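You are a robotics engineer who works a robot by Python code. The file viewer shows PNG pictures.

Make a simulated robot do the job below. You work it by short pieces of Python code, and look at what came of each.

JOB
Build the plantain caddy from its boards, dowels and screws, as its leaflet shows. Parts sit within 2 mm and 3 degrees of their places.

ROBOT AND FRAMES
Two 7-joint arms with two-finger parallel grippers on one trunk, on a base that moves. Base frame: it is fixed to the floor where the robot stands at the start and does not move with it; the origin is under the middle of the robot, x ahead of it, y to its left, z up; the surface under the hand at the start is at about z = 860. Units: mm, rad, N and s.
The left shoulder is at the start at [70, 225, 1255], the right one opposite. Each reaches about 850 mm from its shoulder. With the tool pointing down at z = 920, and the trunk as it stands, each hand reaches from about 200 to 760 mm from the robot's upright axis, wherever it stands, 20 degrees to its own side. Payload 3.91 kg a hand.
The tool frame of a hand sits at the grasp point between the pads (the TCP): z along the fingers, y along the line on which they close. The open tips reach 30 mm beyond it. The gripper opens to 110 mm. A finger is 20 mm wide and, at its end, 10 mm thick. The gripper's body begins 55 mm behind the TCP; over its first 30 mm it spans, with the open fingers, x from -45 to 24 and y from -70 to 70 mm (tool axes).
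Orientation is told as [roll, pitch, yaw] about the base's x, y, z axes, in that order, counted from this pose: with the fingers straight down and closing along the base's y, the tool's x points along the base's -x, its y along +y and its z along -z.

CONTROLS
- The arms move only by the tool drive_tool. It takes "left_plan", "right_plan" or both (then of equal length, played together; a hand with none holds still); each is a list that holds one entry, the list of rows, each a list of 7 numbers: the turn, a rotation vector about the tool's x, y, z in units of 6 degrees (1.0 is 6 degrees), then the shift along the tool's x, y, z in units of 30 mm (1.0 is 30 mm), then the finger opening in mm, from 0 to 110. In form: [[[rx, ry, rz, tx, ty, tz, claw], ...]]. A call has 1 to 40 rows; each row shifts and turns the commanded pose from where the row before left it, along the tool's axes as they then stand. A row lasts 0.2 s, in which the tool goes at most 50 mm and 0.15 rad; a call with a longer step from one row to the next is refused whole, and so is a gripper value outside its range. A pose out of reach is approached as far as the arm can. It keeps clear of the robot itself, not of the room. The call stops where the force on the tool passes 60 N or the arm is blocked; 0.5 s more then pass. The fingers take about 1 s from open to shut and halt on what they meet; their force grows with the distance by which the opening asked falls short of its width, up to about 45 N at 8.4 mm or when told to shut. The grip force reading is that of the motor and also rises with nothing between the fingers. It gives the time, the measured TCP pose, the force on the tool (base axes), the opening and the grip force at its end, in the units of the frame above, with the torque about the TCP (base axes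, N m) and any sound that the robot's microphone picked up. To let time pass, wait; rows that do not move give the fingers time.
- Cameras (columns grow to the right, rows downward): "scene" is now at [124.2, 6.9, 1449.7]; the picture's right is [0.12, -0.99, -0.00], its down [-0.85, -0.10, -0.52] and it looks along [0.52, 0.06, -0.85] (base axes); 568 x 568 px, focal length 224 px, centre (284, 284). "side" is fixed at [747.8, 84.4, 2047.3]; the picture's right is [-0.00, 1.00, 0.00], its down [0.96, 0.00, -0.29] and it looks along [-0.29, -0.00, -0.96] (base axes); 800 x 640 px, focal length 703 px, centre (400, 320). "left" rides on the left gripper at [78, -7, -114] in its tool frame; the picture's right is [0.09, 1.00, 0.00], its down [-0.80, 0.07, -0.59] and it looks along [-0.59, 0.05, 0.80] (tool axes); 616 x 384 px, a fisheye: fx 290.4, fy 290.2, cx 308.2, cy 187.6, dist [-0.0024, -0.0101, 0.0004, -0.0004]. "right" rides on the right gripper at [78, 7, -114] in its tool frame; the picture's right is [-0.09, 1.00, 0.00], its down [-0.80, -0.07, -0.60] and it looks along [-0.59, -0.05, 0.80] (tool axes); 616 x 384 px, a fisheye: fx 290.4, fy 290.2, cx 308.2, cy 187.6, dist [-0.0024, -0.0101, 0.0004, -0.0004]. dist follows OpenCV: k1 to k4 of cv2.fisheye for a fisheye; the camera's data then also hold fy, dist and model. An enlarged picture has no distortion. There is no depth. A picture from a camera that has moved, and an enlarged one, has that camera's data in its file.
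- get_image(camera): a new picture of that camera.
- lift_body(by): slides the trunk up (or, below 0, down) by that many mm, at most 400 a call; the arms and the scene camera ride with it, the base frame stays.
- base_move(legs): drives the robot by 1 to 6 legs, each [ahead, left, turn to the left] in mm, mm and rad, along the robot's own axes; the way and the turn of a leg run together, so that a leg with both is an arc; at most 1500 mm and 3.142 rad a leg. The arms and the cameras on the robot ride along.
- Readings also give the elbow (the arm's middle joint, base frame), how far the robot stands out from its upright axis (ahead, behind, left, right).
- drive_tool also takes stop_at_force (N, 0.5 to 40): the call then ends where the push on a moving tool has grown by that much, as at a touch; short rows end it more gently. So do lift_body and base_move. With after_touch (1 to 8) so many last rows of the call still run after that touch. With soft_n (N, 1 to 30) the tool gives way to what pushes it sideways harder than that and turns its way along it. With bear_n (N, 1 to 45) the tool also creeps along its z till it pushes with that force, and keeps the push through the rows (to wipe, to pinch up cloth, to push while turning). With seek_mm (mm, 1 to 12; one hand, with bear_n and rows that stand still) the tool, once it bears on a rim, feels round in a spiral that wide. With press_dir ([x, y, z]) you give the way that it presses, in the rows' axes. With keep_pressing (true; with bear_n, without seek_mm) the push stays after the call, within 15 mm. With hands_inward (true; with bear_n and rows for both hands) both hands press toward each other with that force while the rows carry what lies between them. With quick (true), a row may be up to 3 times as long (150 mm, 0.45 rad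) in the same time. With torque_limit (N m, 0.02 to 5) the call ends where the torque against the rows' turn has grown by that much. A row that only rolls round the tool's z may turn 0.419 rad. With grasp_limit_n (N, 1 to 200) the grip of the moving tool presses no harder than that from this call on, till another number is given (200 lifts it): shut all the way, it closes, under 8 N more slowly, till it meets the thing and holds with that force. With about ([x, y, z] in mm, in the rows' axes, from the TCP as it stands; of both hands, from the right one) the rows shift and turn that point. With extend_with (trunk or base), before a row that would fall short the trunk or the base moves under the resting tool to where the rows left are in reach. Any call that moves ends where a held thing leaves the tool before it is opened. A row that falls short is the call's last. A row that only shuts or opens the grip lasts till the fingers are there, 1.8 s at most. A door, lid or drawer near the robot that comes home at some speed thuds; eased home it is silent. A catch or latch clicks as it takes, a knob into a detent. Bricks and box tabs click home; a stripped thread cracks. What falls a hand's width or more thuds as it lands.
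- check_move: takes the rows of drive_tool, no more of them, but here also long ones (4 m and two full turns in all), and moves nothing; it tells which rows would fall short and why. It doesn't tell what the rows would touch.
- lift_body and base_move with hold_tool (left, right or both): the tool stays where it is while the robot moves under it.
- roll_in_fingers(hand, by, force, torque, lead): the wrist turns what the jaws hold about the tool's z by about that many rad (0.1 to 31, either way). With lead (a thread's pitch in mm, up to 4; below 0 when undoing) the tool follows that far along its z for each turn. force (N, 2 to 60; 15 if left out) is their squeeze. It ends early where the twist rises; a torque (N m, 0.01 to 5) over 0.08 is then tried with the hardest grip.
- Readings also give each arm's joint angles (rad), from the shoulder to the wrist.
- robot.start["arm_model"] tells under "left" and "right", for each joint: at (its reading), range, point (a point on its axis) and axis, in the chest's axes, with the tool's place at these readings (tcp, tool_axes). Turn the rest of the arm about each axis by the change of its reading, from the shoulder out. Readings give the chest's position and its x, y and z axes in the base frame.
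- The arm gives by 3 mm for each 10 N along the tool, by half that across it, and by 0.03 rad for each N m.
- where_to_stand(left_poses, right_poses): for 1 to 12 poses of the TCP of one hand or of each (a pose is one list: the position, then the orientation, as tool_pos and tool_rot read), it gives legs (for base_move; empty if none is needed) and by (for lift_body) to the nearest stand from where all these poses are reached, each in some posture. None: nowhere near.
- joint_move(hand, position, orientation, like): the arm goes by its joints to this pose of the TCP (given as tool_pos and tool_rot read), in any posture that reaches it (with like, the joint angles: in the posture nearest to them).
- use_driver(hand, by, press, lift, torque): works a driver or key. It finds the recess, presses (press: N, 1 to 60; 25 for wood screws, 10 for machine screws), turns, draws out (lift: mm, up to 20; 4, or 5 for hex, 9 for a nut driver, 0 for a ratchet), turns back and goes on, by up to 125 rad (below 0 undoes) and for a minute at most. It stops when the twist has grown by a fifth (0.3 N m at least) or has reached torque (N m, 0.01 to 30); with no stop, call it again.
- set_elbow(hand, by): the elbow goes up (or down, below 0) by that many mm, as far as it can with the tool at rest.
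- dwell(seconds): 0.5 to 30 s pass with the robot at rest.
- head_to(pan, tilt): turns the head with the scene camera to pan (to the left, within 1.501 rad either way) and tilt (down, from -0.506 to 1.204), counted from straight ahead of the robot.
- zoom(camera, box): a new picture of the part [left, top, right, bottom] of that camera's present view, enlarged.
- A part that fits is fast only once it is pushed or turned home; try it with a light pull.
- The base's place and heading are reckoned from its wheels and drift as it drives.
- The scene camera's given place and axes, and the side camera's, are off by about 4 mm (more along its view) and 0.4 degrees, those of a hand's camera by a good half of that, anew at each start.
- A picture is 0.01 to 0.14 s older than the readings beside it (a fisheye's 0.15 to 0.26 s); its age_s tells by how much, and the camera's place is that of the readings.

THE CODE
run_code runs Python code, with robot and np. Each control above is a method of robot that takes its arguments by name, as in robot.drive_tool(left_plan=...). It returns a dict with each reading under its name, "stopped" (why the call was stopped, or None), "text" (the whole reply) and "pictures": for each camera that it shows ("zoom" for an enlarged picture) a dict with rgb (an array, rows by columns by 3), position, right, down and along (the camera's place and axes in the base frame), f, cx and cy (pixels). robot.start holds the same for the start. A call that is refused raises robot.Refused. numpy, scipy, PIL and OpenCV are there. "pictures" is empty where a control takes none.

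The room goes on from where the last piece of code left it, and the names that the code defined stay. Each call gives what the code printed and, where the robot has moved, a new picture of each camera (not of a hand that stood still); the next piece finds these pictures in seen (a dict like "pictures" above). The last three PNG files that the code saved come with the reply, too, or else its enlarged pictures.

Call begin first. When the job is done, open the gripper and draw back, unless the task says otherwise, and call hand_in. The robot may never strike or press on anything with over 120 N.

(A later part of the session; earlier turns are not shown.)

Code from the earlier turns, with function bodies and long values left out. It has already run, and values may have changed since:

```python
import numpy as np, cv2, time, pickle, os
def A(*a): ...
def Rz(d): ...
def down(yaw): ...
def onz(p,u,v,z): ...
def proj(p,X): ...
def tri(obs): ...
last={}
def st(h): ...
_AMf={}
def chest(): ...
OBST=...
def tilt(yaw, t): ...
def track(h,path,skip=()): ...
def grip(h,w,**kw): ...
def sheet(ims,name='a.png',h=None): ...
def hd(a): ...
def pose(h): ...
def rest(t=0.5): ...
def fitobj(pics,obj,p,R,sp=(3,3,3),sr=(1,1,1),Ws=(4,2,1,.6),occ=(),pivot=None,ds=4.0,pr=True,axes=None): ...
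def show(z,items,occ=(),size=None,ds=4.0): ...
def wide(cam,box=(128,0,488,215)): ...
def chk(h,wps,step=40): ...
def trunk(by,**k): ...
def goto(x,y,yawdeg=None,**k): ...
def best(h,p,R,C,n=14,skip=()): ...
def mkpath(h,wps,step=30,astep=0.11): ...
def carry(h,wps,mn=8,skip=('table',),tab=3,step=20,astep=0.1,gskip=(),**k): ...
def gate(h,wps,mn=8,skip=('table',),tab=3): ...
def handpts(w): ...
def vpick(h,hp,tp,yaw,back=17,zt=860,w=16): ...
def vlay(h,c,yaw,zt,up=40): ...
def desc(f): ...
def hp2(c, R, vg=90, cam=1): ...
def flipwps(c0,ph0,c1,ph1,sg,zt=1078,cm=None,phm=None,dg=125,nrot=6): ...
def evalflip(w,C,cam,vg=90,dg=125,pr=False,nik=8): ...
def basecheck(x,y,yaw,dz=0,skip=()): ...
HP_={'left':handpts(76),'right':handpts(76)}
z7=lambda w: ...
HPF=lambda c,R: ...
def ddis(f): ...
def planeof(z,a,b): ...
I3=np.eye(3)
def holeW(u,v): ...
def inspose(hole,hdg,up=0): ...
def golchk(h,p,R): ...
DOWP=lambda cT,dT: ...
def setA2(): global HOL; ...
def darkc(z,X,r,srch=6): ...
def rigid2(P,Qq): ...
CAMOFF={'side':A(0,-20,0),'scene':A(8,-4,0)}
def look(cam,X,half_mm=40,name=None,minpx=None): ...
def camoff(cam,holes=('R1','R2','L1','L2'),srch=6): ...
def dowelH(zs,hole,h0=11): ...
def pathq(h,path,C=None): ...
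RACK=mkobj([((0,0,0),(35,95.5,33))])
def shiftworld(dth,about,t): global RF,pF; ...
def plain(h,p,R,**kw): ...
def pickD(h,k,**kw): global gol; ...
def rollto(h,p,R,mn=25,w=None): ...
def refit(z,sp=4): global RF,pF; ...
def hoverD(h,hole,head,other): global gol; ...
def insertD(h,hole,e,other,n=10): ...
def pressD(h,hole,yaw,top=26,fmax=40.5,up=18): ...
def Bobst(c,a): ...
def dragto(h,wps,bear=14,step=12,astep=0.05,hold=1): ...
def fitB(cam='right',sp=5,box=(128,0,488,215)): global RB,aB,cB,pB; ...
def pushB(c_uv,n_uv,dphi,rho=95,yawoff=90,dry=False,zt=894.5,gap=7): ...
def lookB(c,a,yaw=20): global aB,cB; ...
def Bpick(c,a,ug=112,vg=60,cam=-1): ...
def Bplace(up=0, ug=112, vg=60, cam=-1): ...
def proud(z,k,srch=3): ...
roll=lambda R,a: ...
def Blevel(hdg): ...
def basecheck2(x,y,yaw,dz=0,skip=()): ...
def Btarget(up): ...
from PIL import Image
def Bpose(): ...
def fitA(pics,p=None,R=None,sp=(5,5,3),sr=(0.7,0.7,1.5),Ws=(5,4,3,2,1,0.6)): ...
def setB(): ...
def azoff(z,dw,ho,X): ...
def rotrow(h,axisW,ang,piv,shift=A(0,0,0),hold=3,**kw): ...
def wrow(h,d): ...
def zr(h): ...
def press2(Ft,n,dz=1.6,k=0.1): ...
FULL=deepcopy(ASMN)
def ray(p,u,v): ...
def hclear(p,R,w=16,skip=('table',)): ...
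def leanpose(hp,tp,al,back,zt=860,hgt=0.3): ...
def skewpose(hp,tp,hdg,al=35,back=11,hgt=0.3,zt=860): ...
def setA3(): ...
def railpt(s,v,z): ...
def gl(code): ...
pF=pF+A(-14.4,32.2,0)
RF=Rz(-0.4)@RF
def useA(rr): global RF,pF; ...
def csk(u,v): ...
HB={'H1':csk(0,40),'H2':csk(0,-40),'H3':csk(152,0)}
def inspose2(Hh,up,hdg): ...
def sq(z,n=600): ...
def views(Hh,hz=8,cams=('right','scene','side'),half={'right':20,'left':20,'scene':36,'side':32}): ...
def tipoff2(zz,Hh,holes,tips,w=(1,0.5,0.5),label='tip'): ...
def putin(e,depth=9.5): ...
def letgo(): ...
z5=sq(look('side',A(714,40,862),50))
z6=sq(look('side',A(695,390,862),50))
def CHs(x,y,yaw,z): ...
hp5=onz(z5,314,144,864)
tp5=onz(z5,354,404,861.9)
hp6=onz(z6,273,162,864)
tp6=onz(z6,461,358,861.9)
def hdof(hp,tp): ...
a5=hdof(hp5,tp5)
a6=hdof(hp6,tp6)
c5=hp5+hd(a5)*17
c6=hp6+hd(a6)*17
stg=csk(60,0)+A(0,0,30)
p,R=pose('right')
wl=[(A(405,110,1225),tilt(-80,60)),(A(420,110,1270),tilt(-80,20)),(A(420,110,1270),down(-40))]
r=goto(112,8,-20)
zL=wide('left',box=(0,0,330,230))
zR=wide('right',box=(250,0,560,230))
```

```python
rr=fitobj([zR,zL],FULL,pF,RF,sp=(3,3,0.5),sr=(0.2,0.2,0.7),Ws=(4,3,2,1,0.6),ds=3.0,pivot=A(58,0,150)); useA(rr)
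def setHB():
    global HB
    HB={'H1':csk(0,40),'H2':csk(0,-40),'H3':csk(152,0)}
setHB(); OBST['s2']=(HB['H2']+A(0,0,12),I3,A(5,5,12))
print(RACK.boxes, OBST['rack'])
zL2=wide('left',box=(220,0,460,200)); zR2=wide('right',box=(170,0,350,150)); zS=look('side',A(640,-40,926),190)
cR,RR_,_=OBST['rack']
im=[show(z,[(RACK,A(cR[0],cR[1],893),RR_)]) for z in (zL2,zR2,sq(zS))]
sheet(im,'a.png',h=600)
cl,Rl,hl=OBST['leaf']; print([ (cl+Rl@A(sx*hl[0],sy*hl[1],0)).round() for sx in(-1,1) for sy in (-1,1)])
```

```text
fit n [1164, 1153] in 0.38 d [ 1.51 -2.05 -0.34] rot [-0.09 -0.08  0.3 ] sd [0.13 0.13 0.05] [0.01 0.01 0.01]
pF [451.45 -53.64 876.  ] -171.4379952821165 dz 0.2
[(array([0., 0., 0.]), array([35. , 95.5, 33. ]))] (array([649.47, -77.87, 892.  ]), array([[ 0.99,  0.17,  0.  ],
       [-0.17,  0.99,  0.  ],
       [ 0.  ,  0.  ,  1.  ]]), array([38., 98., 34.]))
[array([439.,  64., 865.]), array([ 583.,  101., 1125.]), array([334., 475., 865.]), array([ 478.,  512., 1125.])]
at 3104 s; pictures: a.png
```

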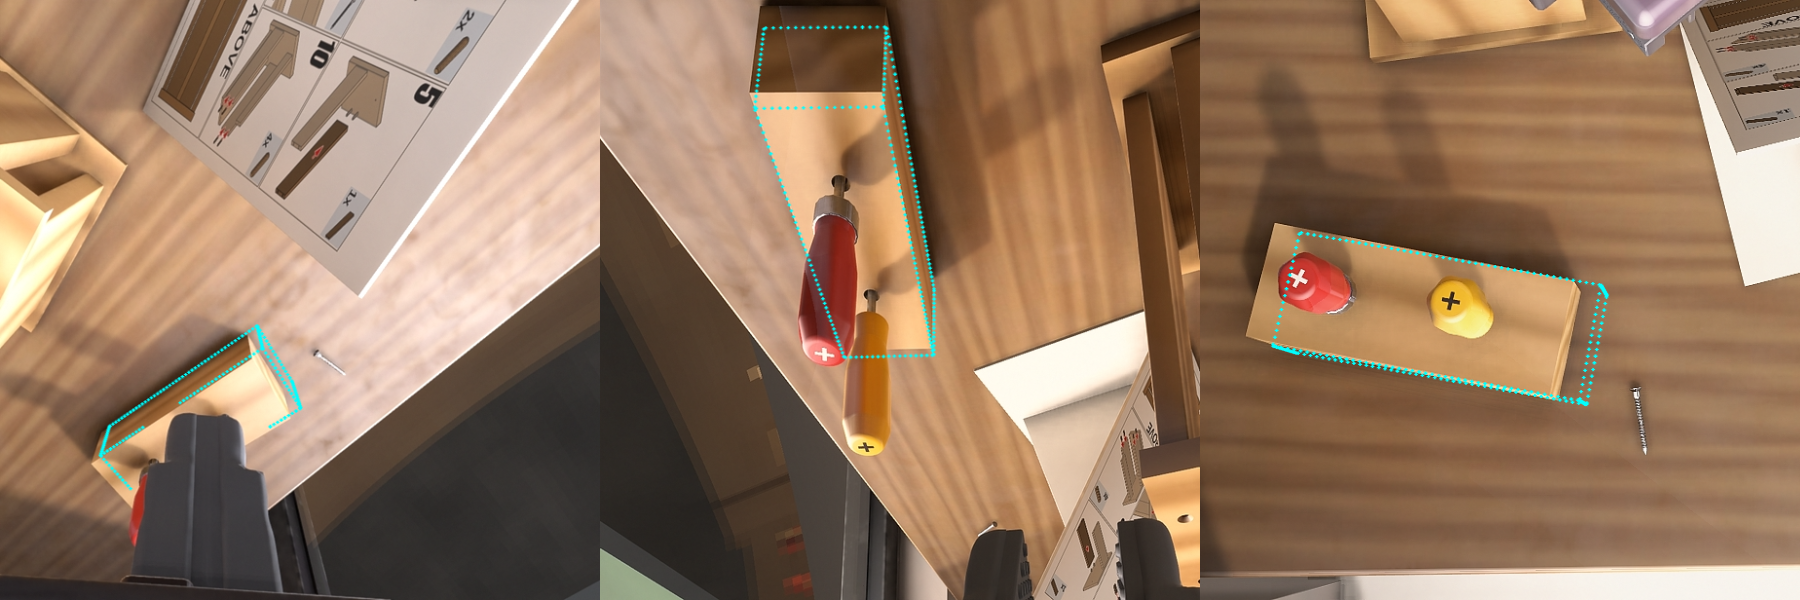

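```python
rk=fitobj([zR2,zL2],RACK,A(cR[0]-2,cR[1]-15,893),RR_,sp=(4,4,0.3),sr=(0.05,0.05,1),Ws=(4,3,2,1,0.6),ds=3.0)
yk=np.degrees(np.arctan2(rk[1][1,0],rk[1][0,0])); print(rk[0],yk)
OBST['rack']=(A(*rk[0][:2],892),Rz(yk),A(37,97,34)); OBST['drivers']=(A(*rk[0][:2],992),Rz(yk),A(20,60,68))
s0=robot.start['pictures']['side']['rgb']; s1=robot.get_image(camera='side')['pictures']['side']
sd=dict(s1); sd['position']=np.array(s1['position'])-CAMOFF['side']
k=616/600
print('leaf corner',tri([(zL2,361*k,297*k),(sd,412,405)]))
sheet([s0[280:600,150:750],s1['rgb'][280:600,150:750]],'a.png')
print(hclear(c5,down(a5)))
```

```text
fit n [310, 253] in 0.38 d [-0.98  3.19  2.45] rot [-0.01  0.23 -0.38] sd [0.03 0.04 0.09] [0.04 0.03 0.02]
[646.49 -89.68 895.45] -9.881754009963604
leaf corner (array([ 580.66,  105.59, 1133.94]), array([1.78, 1.78]))
[(16, 'drivers'), (21, 'rack'), (38, 'leafb')]
at 3104 s; pictures: a.png
```

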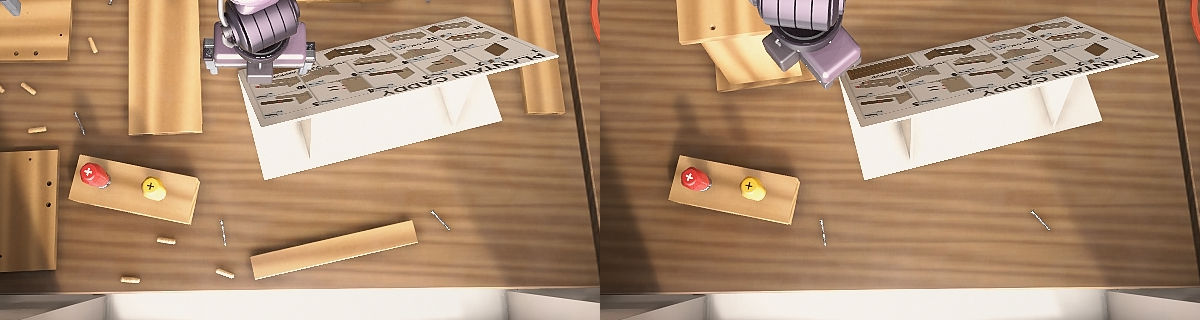

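```python
HP_['left']=handpts(16)
wl=[(A(640,30,1260),down(0)),(A(715,40,1190),down(a5)),(c5+A(0,0,120),down(a5)),(c5+A(0,0,35),down(a5))]
chk('left',wl); print(gate('left',wl))
chk('left',wl+[(c5,down(a5))])
path=mkpath('left',wl+[(c5,down(a5))]); o=pathq('left',path); print(ddis(pathq)); print(o[-1], o[len(o)//2])
```

```text
18 every row is in reach {'ok': True, 'cl': (19, 'drivers16'), 'sc': 108, 'mg': 0.02}
([(16, 'drivers'), (21, 'rack'), (55, 'leaf')], 897)
19 every row is in reach {'ok': True, 'cl': (19, 'drivers16'), 'sc': 108, 'mg': 0.02}
## pathq (h, path, C=None)
  2 Q h C1 =>q; build_lis:0 =>out;
  3 path get_iter for_iter:to L2 unpack_se:2 =>p, R;
  4 ik h, p R, q C 25 ('it',) C6 unpack_se:2 =>q, ok; out .append q, ok build_tup:2 C1 jump_back:to L1
  3 end_for
  5 out return_va
None
(array([ 1.35,  0.3 , -2.4 ,  0.92, -0.7 ,  0.3 ,  2.94]), True) (array([ 2.04,  0.53, -2.29,  1.45, -1.15,  0.46,  2.95]), True)
at 3104 s; pictures: scene, side
```

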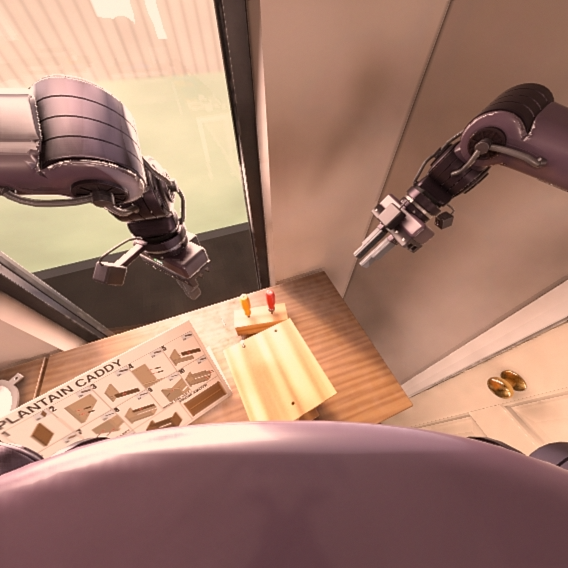

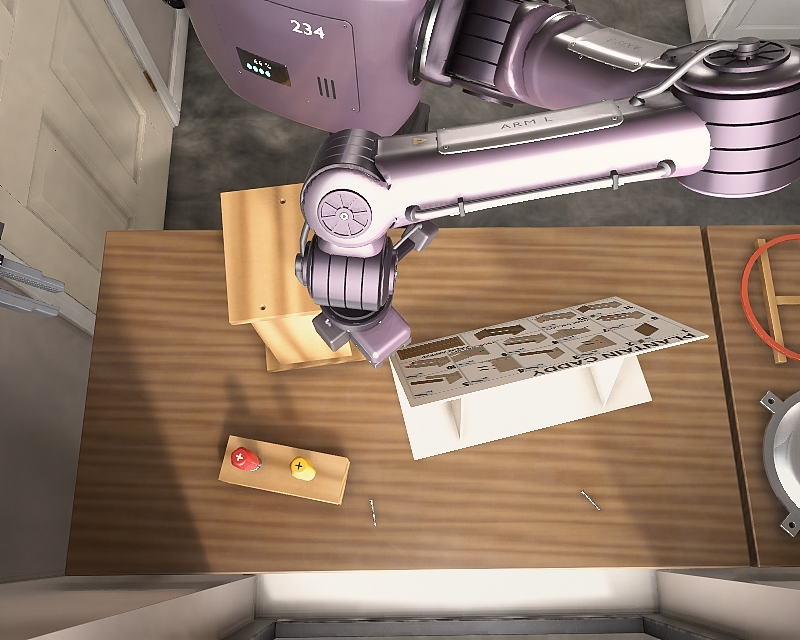

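```python
Rv=down(a5+180)
wl=[(A(600,30,1300),down(-110)),(A(700,45,1230),Rv),(c5+A(10,8,170),Rv),(c5+A(5,5,35),Rv)]
chk('left',wl+[(c5,Rv)]); print(gate('left',wl+[(c5,Rv)],tab=-5))
o=pathq('left',mkpath('left',wl+[(c5,Rv)])); print(o[-1])
grip('left',16)
r=carry('left',wl,mn=14,step=30)
rest(0.8)
zs=look('left',(hp5+tp5)/2,35)
Image.fromarray(zs['rgb']).save('a.png'); print(proj(zs,hp5),proj(zs,tp5))
```

```text
26 every row is in reach {'ok': True, 'cl': (19, 'drivers15'), 'sc': 102, 'mg': 0.02}
([(16, 'drivers'), (21, 'rack'), (38, 'leafb')], 862)
(array([ 1.4 ,  0.26, -2.55,  0.95, -0.59,  0.36, -0.08]), True)
gate ([(22, 'drivers'), (27, 'rack'), (58, 'leafb')], 897)
left p [710.5  48.8 927.9] z [-0.004, 0.003, -1.0] y [0.178, -0.984, -0.004] F [-0.3, 0.4, 0.0] M [-0.01, 0.0, 0.0] w 16.1 g 0.1 | q [1.4, 0.44, -2.19, 1.06, -0.88, 0.17, -0.32] el [543.0, 214.0, 1368.0] 
[274.34 457.75] [307.75 132.55]
at 3116 s; pictures: scene, left, side, a.png
```

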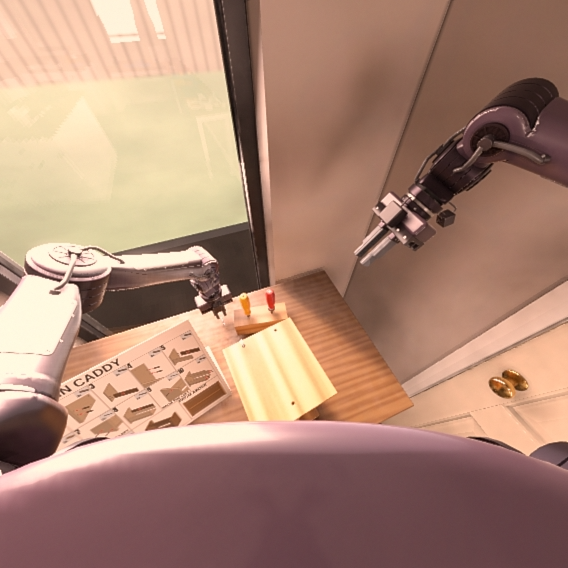

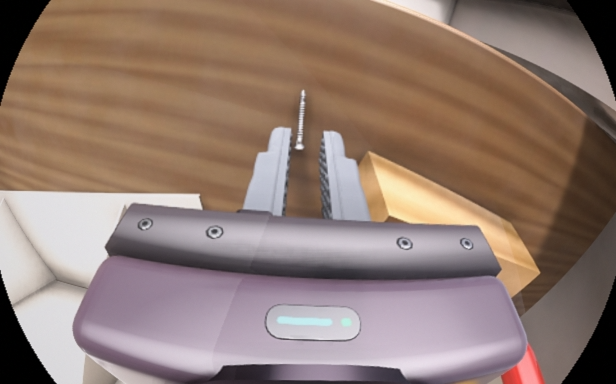

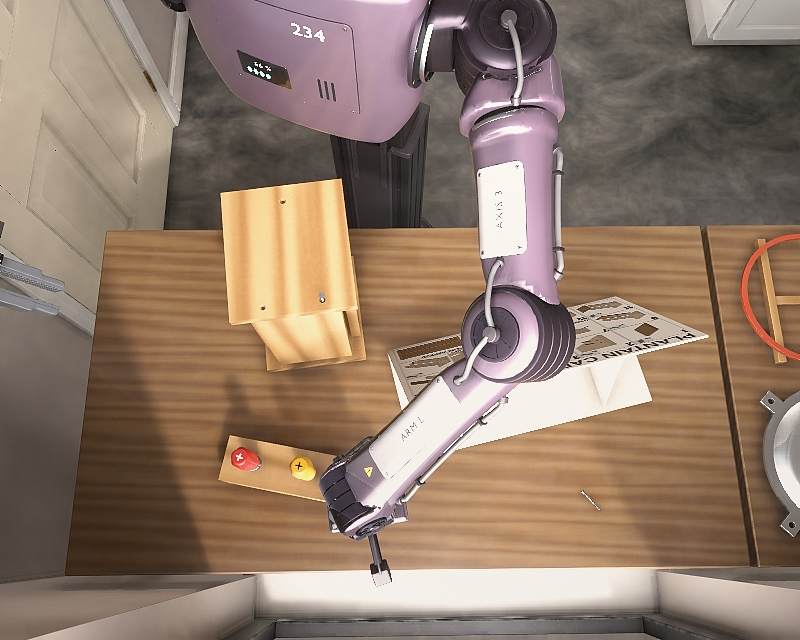

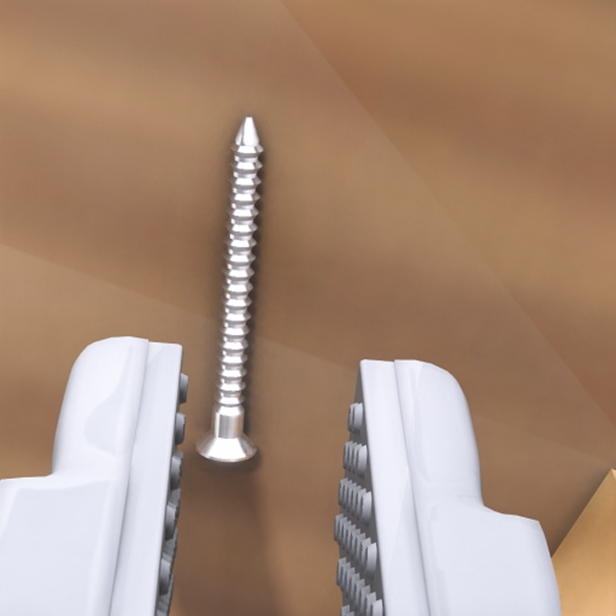

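```python
hp5=onz(zs,226,447,864); tp5=onz(zs,249,117,861.9); a5=hdof(hp5,tp5); print(hp5,tp5,a5,np.linalg.norm(tp5-hp5))
zc=vpick('left',hp5,tp5,a5+180)
rest(0.6); st('left')
p,R=pose('left'); zg=look('left',p+R@A(5,0,30),28); Image.fromarray(zg['rgb']).save('a.png')
```

```text
[689.73  48.28 864.  ] [729.94  55.77 861.9 ] 10.5510341230117 40.96011339625307
  >> stopped in row 12 (left hand): the force on the tool changed by as much as was asked; the commanded pose now lies on the row's line, as far along as the tool got
left p [706.5  52.8 889.1] z [-0.0, -0.003, -1.0] y [0.182, -0.983, 0.003] F [0.6, 0.0, -0.4] M [0.02, 0.03, -0.01] w 16.1 g 0.0 | q [1.3, 0.4, -2.19, 0.95, -0.82, 0.18, -0.35] el [540.0, 204.0, 1342.0] 
left p [706.7  52.7 889.3] z [-0.002, -0.003, -1.0] y [0.182, -0.983, 0.003] F [0.7, -0.4, -0.3] M [0.03, -0.02, 0.01] w 2.7 g 44.6 | q [1.3, 0.4, -2.19, 0.95, -0.82, 0.18, -0.35] el [537.0, 200.0, 1343.0] 
left p [706.9  52.7 916.4] z [-0.002, -0.003, -1.0] y [0.184, -0.983, 0.003] F [0.4, 0.2, 0.6] M [-0.01, 0.02, 0.01] w 2.7 g 45.0 | q [1.35, 0.44, -2.19, 1.02, -0.85, 0.17, -0.33] el [539.0, 213.0, 1366.0] 
left p [706.8  52.6 916.1] z [-0.002, -0.003, -1.0] y [0.182, -0.983, 0.003] F [0.6, 0.4, -0.8] M [-0.02, 0.0, 0.01] w 2.7 g 44.4 | q [1.35, 0.44, -2.19, 1.02, -0.85, 0.17, -0.33] el [544.0, 212.0, 1360.0]
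at 3124 s; pictures: scene, left, side, a.png
```

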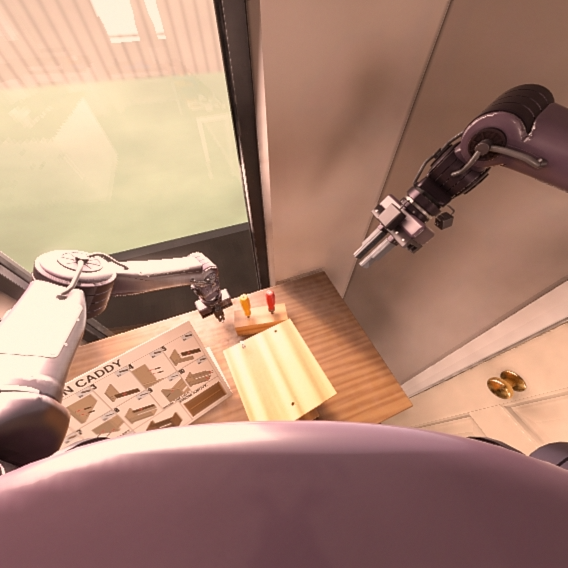

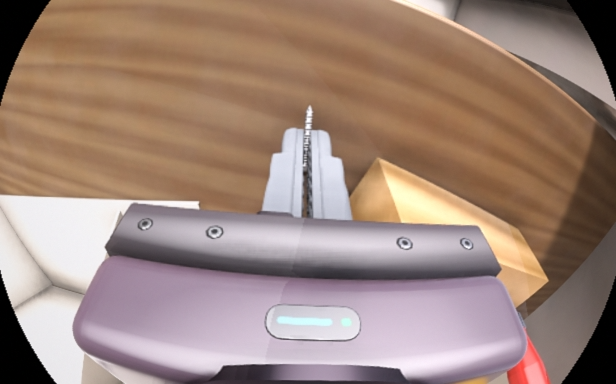

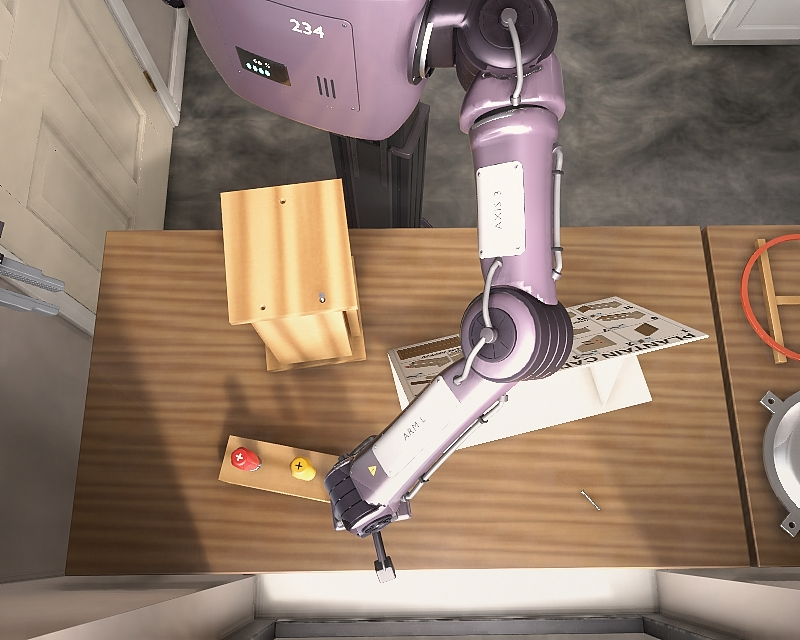

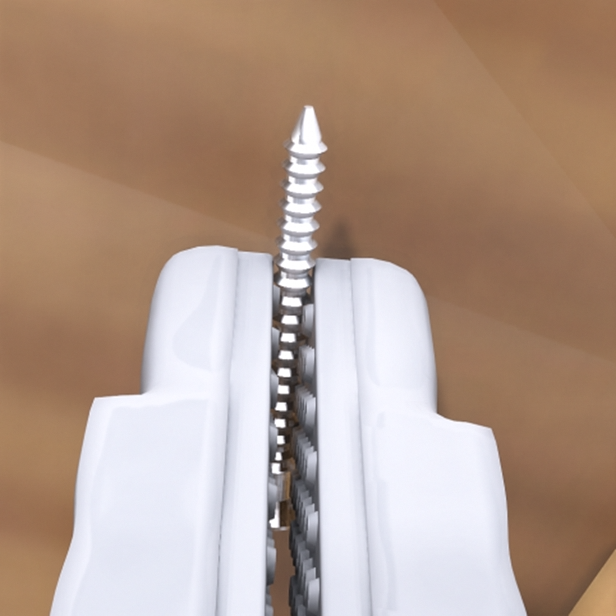

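```python
HP_['left']=np.vstack([handpts(3),[A(x,0,28) for x in range(-17,26,4)]])
p,R=pose('left')
sp5=csk(60,-25)
wl=[(p+A(8,8,120),R),(A(705,50,1240),R),(A(560,10,1270),down(-120)),(sp5+A(0,0,60),down(-83))]
chk('left',wl+[(sp5+A(0,0,30),down(-83))]); print(gate('left',wl))
r=carry('left',wl,mn=14,step=30)
```

```text
23 every row is in reach {'ok': True, 'cl': (28, 'drivers15'), 'sc': 11, 'mg': 0.02}
Traceback (most recent call last):
  File "code486", line 5, in <module>
    chk('left',wl+[(sp5+A(0,0,30),down(-83))]); print(gate('left',wl))
                                                      ~~~~^^^^^^^^^^^
  File "code139", line 20, in gate
    path=mkpath(h,wps,step=6,astep=0.04); hc=heldclear(h,path,skip=skip); assert hc[0][0]>=mn,('held clearance',hc)
                                                                                 ^^^^^^^^^^^^
AssertionError: ('held clearance', [(6, 'chest'), (17, 's2'), (20, 'drivers')])
at 3124 s; pictures: scene, side
```

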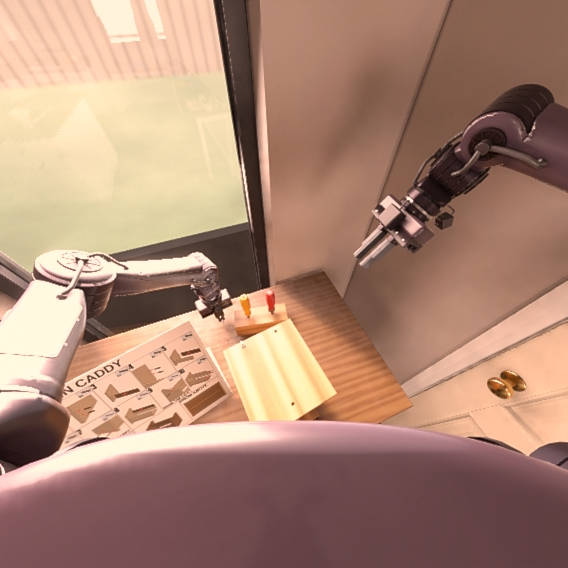

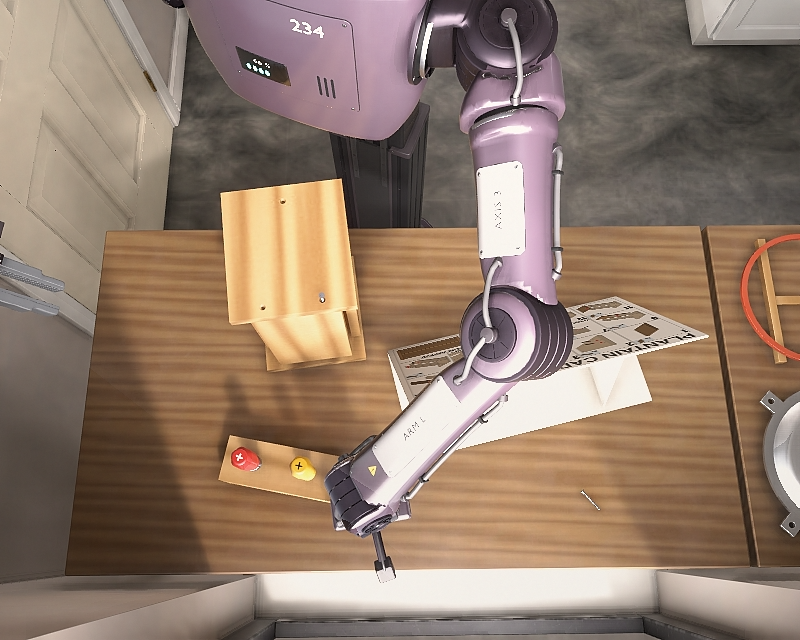

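```python
sp5=csk(41,-28)
wl=[(p+A(8,8,120),R),(A(705,50,1240),R),(A(560,10,1280),down(-120)),(sp5+A(0,0,75),down(-83)),(sp5+A(0,0,55),down(-83))]
chk('left',wl+[(sp5+A(0,0,30),down(-83))]); print(gate('left',wl))
r=carry('left',wl,mn=14,step=30)
```

```text
24 every row is in reach {'ok': True, 'cl': (28, 'drivers15'), 'sc': 22, 'mg': 0.02}
([(20, 'drivers'), (22, 'chest'), (23, 's2')], 891)
gate ([(20, 'drivers'), (22, 'chest'), (23, 's2')], 891)
left p [ 407.2  -31.1 1215.1] z [0.005, 0.006, -1.0] y [0.992, 0.122, 0.006] F [-0.1, 0.2, 0.7] M [0.0, -0.01, -0.05] w 2.7 g 44.8 | q [2.13, 0.44, -1.87, 2.39, -1.18, 0.3, 2.4] el [514.0, 224.0, 1580.0]
at 3134 s; pictures: scene, left, side
```

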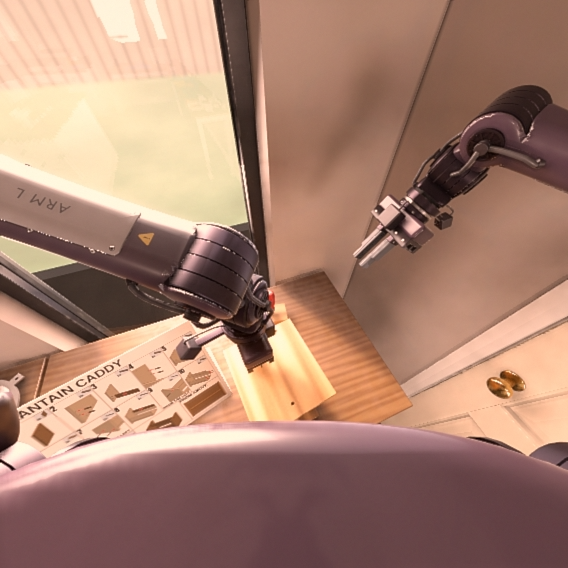

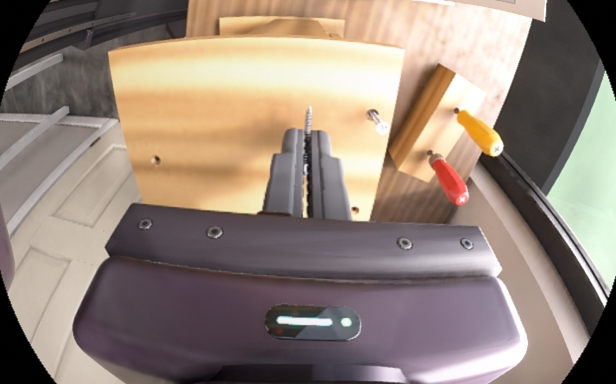

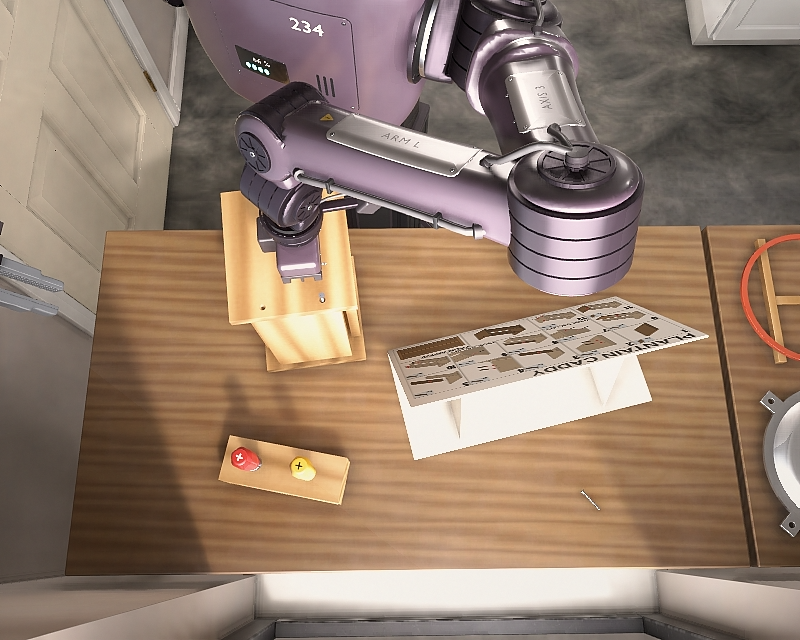

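```python
vlay('left',sp5,-83,1162,up=45)
HP_['left']=handpts(16)
rest(1.0)
zs=look('left',sp5,45); Image.fromarray(zs['rgb']).save('a.png')
```

```text
>> stopped in row 14 (left hand): the force on the tool changed by as much as was asked; the commanded pose now lies on the row's line, as far along as the tool got
left p [ 406.4  -32.1 1192.6] z [-0.007, -0.001, -1.0] y [0.992, 0.123, -0.007] F [-0.5, -0.5, -1.2] M [0.01, 0.01, 0.0] w 2.4 g 44.8 | q [2.08, 0.42, -1.93, 2.37, -1.14, 0.23, 2.38] el [522.0, 210.0, 1566.0] 
left p [ 406.8  -33.1 1237.6] z [-0.005, 0.002, -1.0] y [0.992, 0.123, -0.005] F [0.2, 0.0, 0.7] M [-0.01, 0.02, -0.03] w 15.9 g 0.0 | q [2.17, 0.46, -1.82, 2.38, -1.2, 0.39, 2.39] el [507.0, 232.0, 1586.0]
at 3145 s; pictures: scene, left, side, a.png
```

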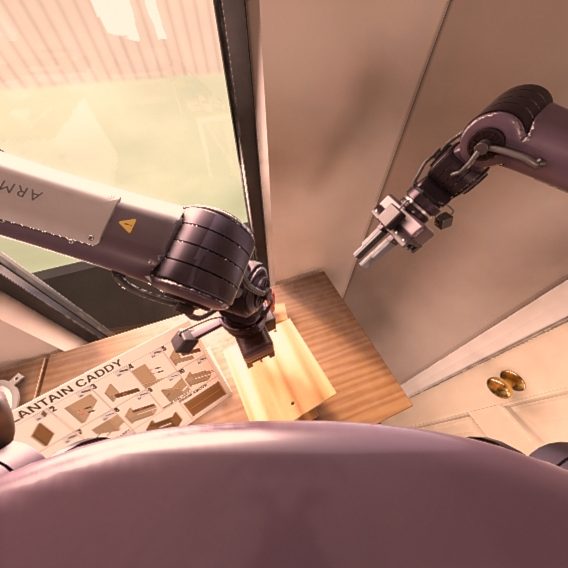

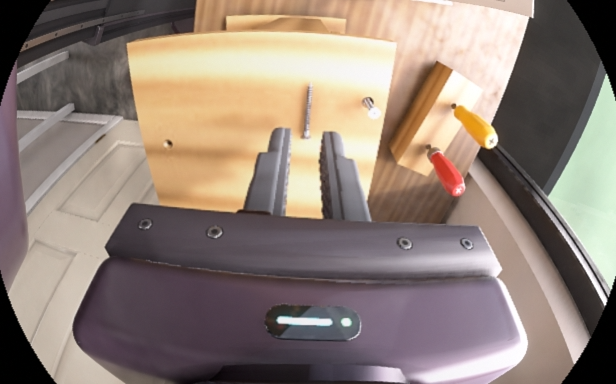

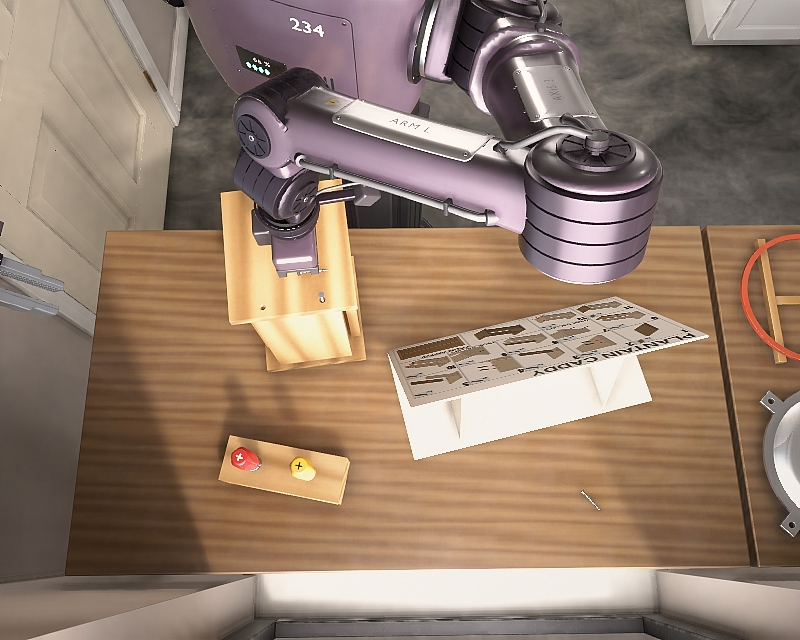

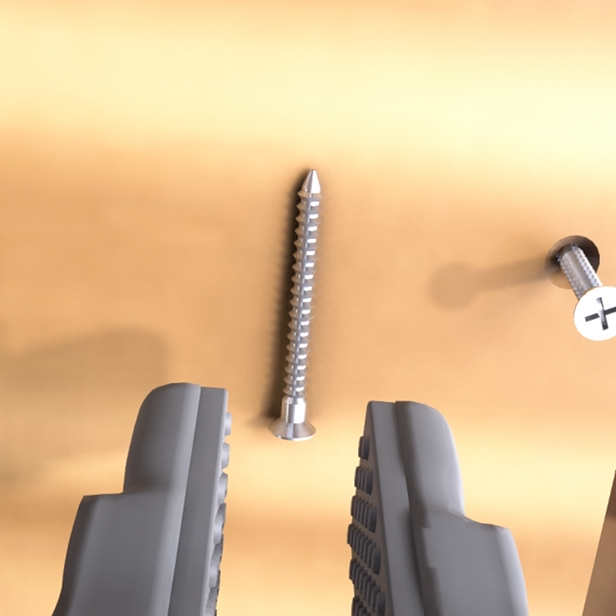

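```python
hpA=onz(zs,293,429,1166); tpA=onz(zs,313,170,1163.9); print(hpA,tpA)
Rv=down(a6+180); c6=hp6+hd(a6)*17+A(0,5,0); c6[2]=892
p,R=pose('left')
wl=[(p+A(15,0,30),R),(A(560,100,1270),down(-110)),(A(690,390,1230),Rv),(c6+A(0,0,170),Rv),(c6+A(0,0,35),Rv)]
chk('left',wl+[(c6,Rv)]); print(gate('left',wl))
r=carry('left',wl,mn=14,step=30)
rest(0.8)
zs=look('left',c6-A(0,0,30),40)
Image.fromarray(zs['rgb']).save('a.png')
```

```text
[ 409.07  -48.41 1166.  ] [ 403.63   -8.12 1163.9 ]
25 left hand would fall short: row 10, 11, 12, 13, 14, 15 (row 10: joint 3, 5 at its end (1 is at the shoulder); short by 11.0 mm and 0.017 rad; another posture of the arm reaches the last pose; with extend_with the robot looks for a place from which the rows are in reach) {'ok': False, 'cl': (56, 'wallF218'), 'sc': 27, 'mg': 0.02}
([(24, 'chest'), (30, 's2'), (50, 'B')], 897)
gate ([(24, 'chest'), (30, 's2'), (50, 'B')], 897)
Traceback (most recent call last):
  File "code489", line 6, in <module>
    r=carry('left',wl,mn=14,step=30)
  File "code138", line 18, in carry
    r=go(h,p,R,step=step,astep=astep,pr=False,skip=gskip,**k); assert not r['stopped'] and 'thud' not in r['text'],r['text']
RuntimeError: left hand would fall short: row 6, 7, 8, 9, 10, 11, 12, 13 (row 6: joint 3, 5 at its end (1 is at the shoulder); short by 18.0 mm and 0.035 rad; another posture of the arm reaches the last pose; with extend_with the robot looks for a place from which the rows are in reach){'ok': False, 'cl': (56, 'wallF218'), 'sc': 137, 'mg': 0.02}
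at 3149 s; pictures: scene, left, side
```

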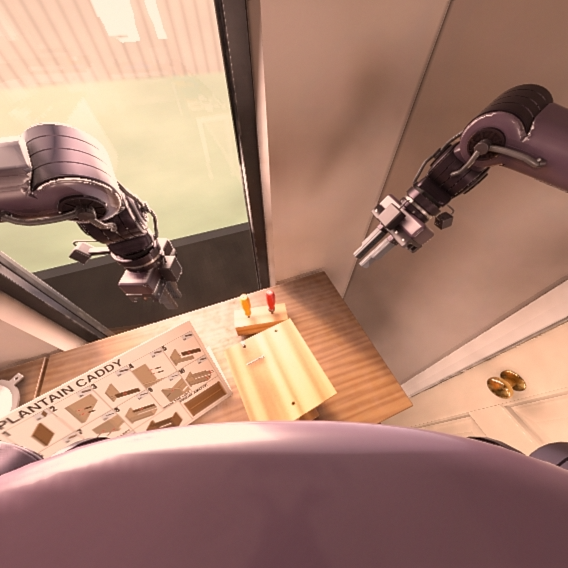

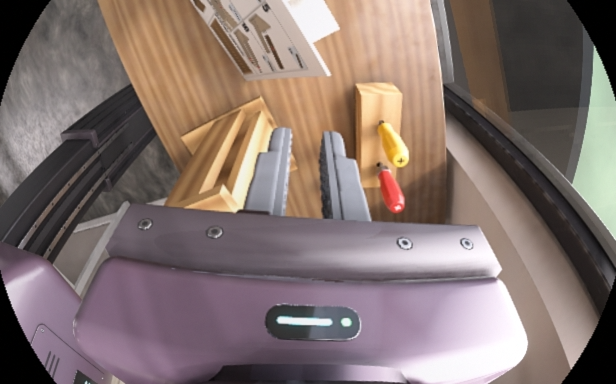

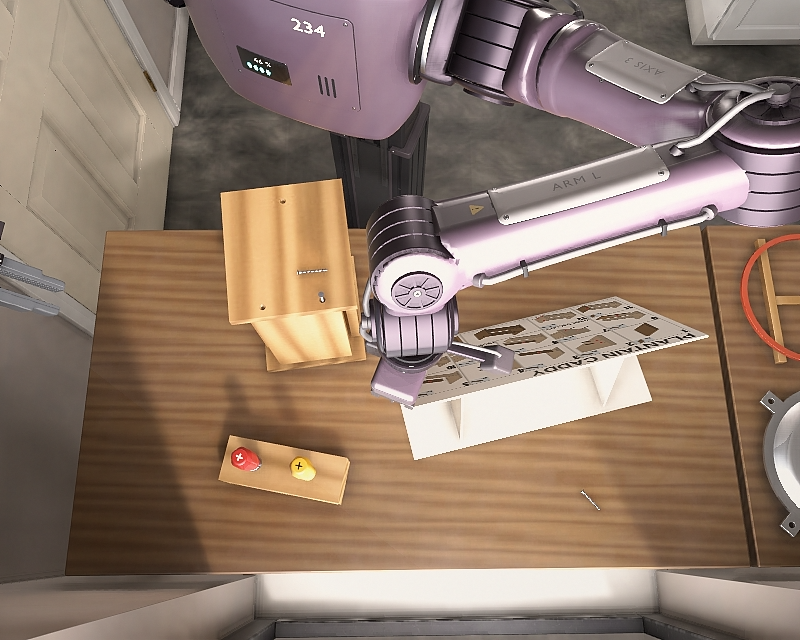

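```python
wl=[(A(690,130,1190),down(-130)),(A(695,260,1120),Rv),(c6+A(0,0,150),Rv),(c6+A(0,0,35),Rv)]
chk('left',wl+[(c6,Rv)]); print(gate('left',wl))
t=robot.check_move
ok_=track('left',mkpath('left',wl))
if ok_['ok']:
    r=carry('left',wl,mn=14,step=30)
    rest(0.8)
    zs=look('left',c6-A(0,0,30),40)
    Image.fromarray(zs['rgb']).save('a.png')
```

```text
17 every row is in reach {'ok': True, 'cl': (60, 'wallF218'), 'sc': 160, 'mg': 0.02}
([(59, 'wallF2'), (73, 'leafb'), (76, 'leaf')], 897)
gate ([(59, 'wallF2'), (73, 'leafb'), (76, 'leaf')], 897)
left p [685.9 405.  928.5] z [-0.004, -0.004, -1.0] y [0.681, -0.732, 0.0] F [0.1, 0.7, -0.1] M [0.01, -0.02, -0.01] w 15.9 g 0.0 | q [1.32, 1.13, -2.18, 1.07, -0.76, 0.27, -0.39] el [465.0, 402.0, 1387.0]
at 3158 s; pictures: scene, left, side, a.png
```

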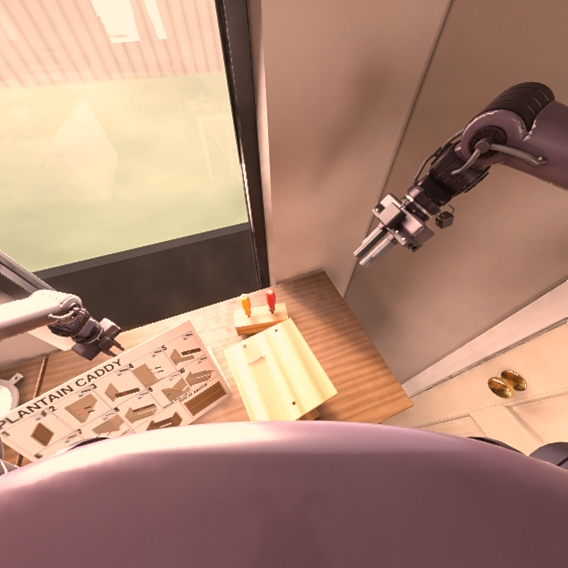

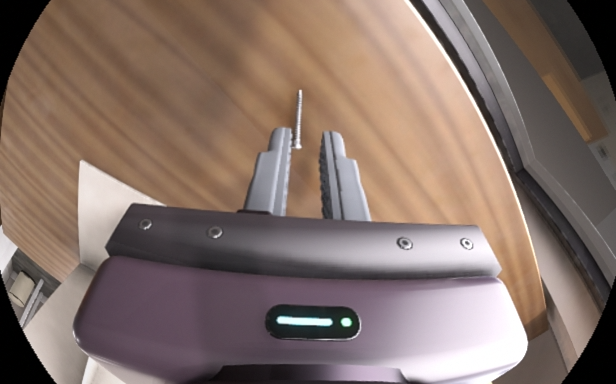

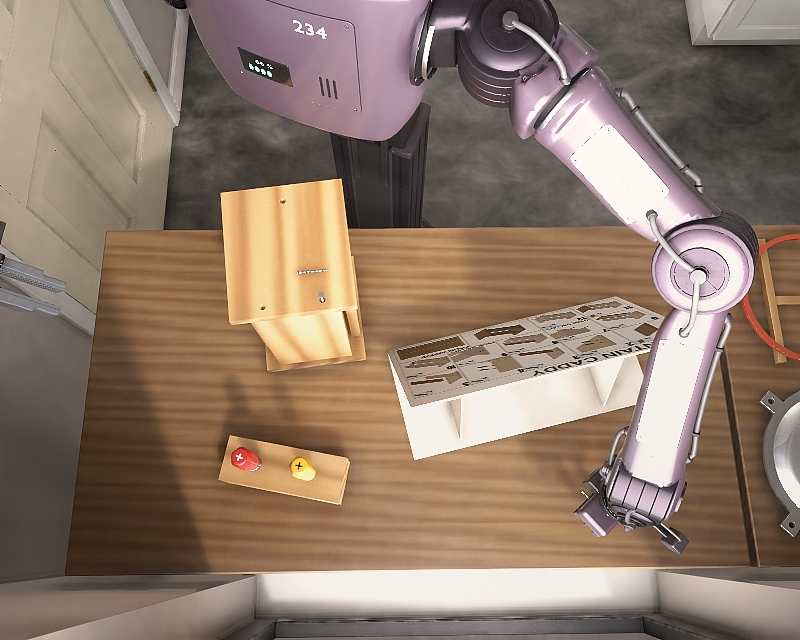

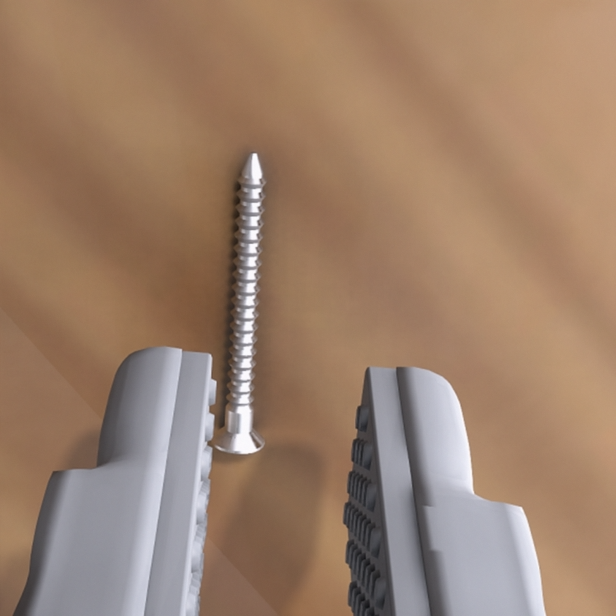

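```python
hp6=onz(zs,239,442,864); tp6=onz(zs,254,153,861.9); a6=hdof(hp6,tp6); print(hp6,tp6,a6,np.linalg.norm(tp6-hp6))
zc=vpick('left',hp6,tp6,a6+180)
rest(0.6); st('left')
p,R=pose('left'); zg=look('left',p+R@A(5,0,30),28); Image.fromarray(zg['rgb']).save('a.png')
```

```text
[668.85 394.48 864.  ] [698.31 423.02 861.9 ] 44.09057296210749 41.080195875980024
  >> stopped in row 12 (left hand): the force on the tool changed by as much as was asked; the commanded pose now lies on the row's line, as far along as the tool got
left p [682.5 406.5 890.4] z [0.003, 0.006, -1.0] y [0.698, -0.716, -0.002] F [-0.4, -0.5, 0.3] M [0.0, 0.02, -0.01] w 15.9 g 0.1 | q [1.19, 1.06, -2.16, 0.97, -0.66, 0.29, -0.34] el [472.0, 387.0, 1363.0] 
left p [681.5 406.8 891.1] z [0.005, 0.003, -1.0] y [0.699, -0.715, 0.001] F [-0.1, 0.7, 2.6] M [0.04, 0.01, -0.01] w 2.7 g 44.9 | q [1.19, 1.06, -2.16, 0.97, -0.66, 0.29, -0.34] el [472.0, 388.0, 1363.0] 
left p [682.2 406.  916. ] z [0.006, 0.003, -1.0] y [0.698, -0.716, 0.002] F [0.4, -0.4, 0.8] M [0.0, 0.01, 0.02] w 2.7 g 44.6 | q [1.27, 1.13, -2.15, 1.06, -0.72, 0.25, -0.37] el [466.0, 402.0, 1380.0] 
left p [682.1 405.9 915.5] z [0.004, 0.002, -1.0] y [0.699, -0.715, 0.001] F [0.0, 0.0, -0.2] M [0.02, 0.01, 0.01] w 2.7 g 45.2 | q [1.26, 1.13, -2.15, 1.06, -0.72, 0.25, -0.37] el [466.0, 402.0, 1380.0]
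at 3167 s; pictures: scene, left, side, a.png
```

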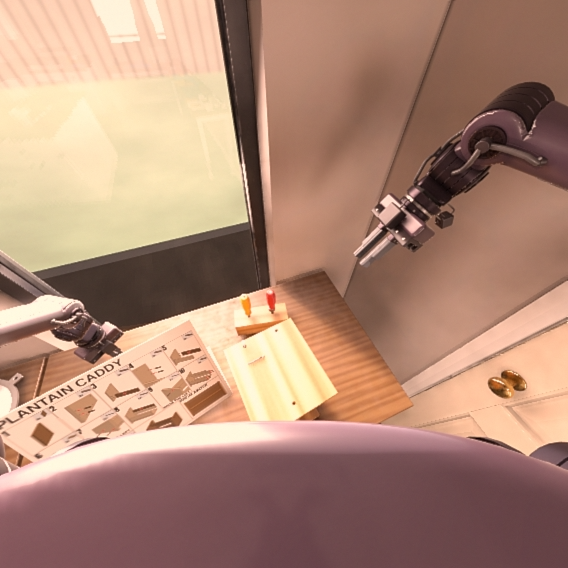

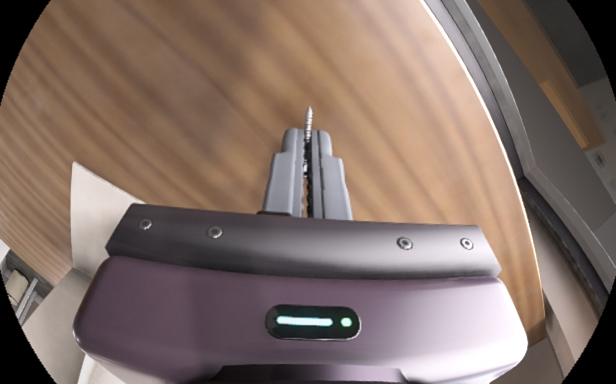

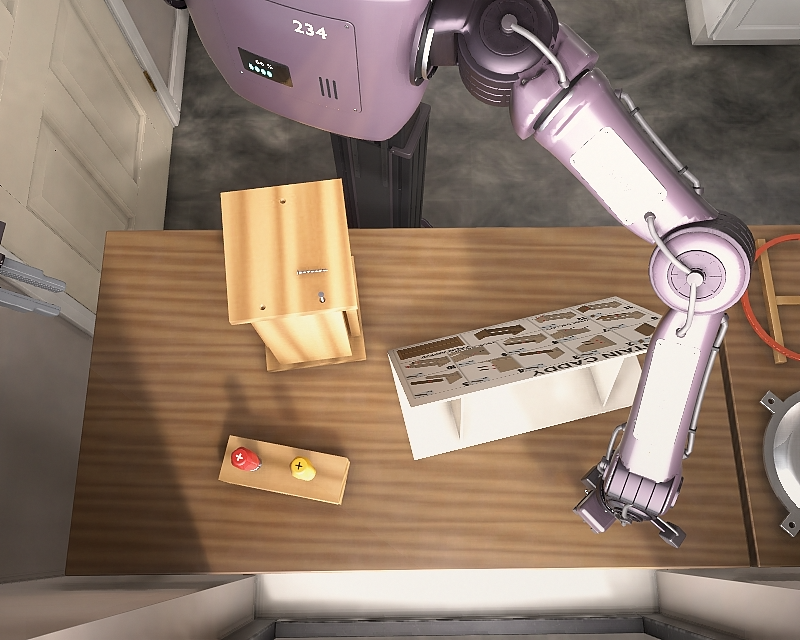

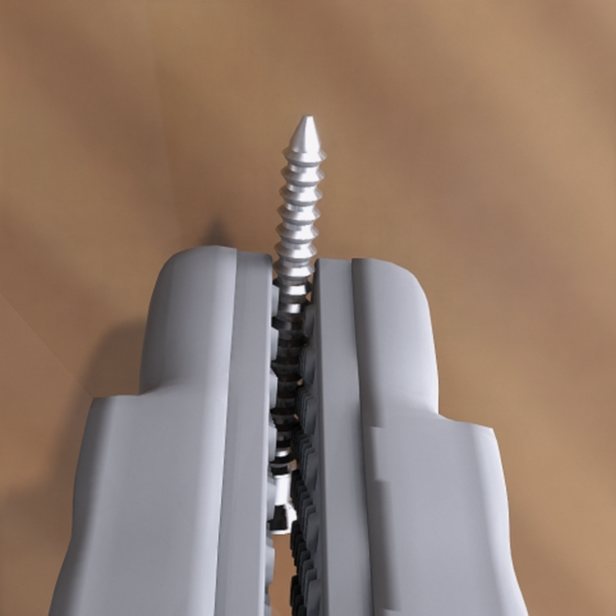

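```python
HP_['left']=np.vstack([handpts(3),[A(x,0,28) for x in range(-17,26,4)]])
p,R=pose('left')
sp6=csk(39,34)
wl=[(p+A(5,0,130),R),(A(695,260,1120),R),(A(690,130,1190),down(-130)),(A(680,80,1240),down(-125)),(A(560,10,1280),down(-110)),(sp6+A(0,0,75),down(-83)),(sp6+A(0,0,55),down(-83))]
chk('left',wl+[(sp6+A(0,0,30),down(-83))]); print(gate('left',wl))
ok_=track('left',mkpath('left',wl)); print(ok_)
if ok_['ok']: r=carry('left',wl,mn=14,step=30)
```

```text
26 every row is in reach {'ok': True, 'cl': (59, 'wallF218'), 'sc': 52, 'mg': 0.02}
([(25, 'B'), (42, 's2'), (45, 'botb')], 891)
{'ok': True, 'cl': (59, 'wallF218'), 'sc': 52, 'mg': 0.02}
gate ([(25, 'B'), (42, 's2'), (45, 'botb')], 891)
left p [ 416.5  -94.3 1215.9] z [0.004, 0.0, -1.0] y [0.992, 0.124, 0.004] F [1.2, 0.2, 0.0] M [0.0, -0.01, -0.01] w 2.7 g 45.2 | q [2.09, 0.26, -1.86, 2.17, -1.17, 0.33, 2.38] el [518.0, 164.0, 1578.0]
at 3180 s; pictures: scene, left, side
```

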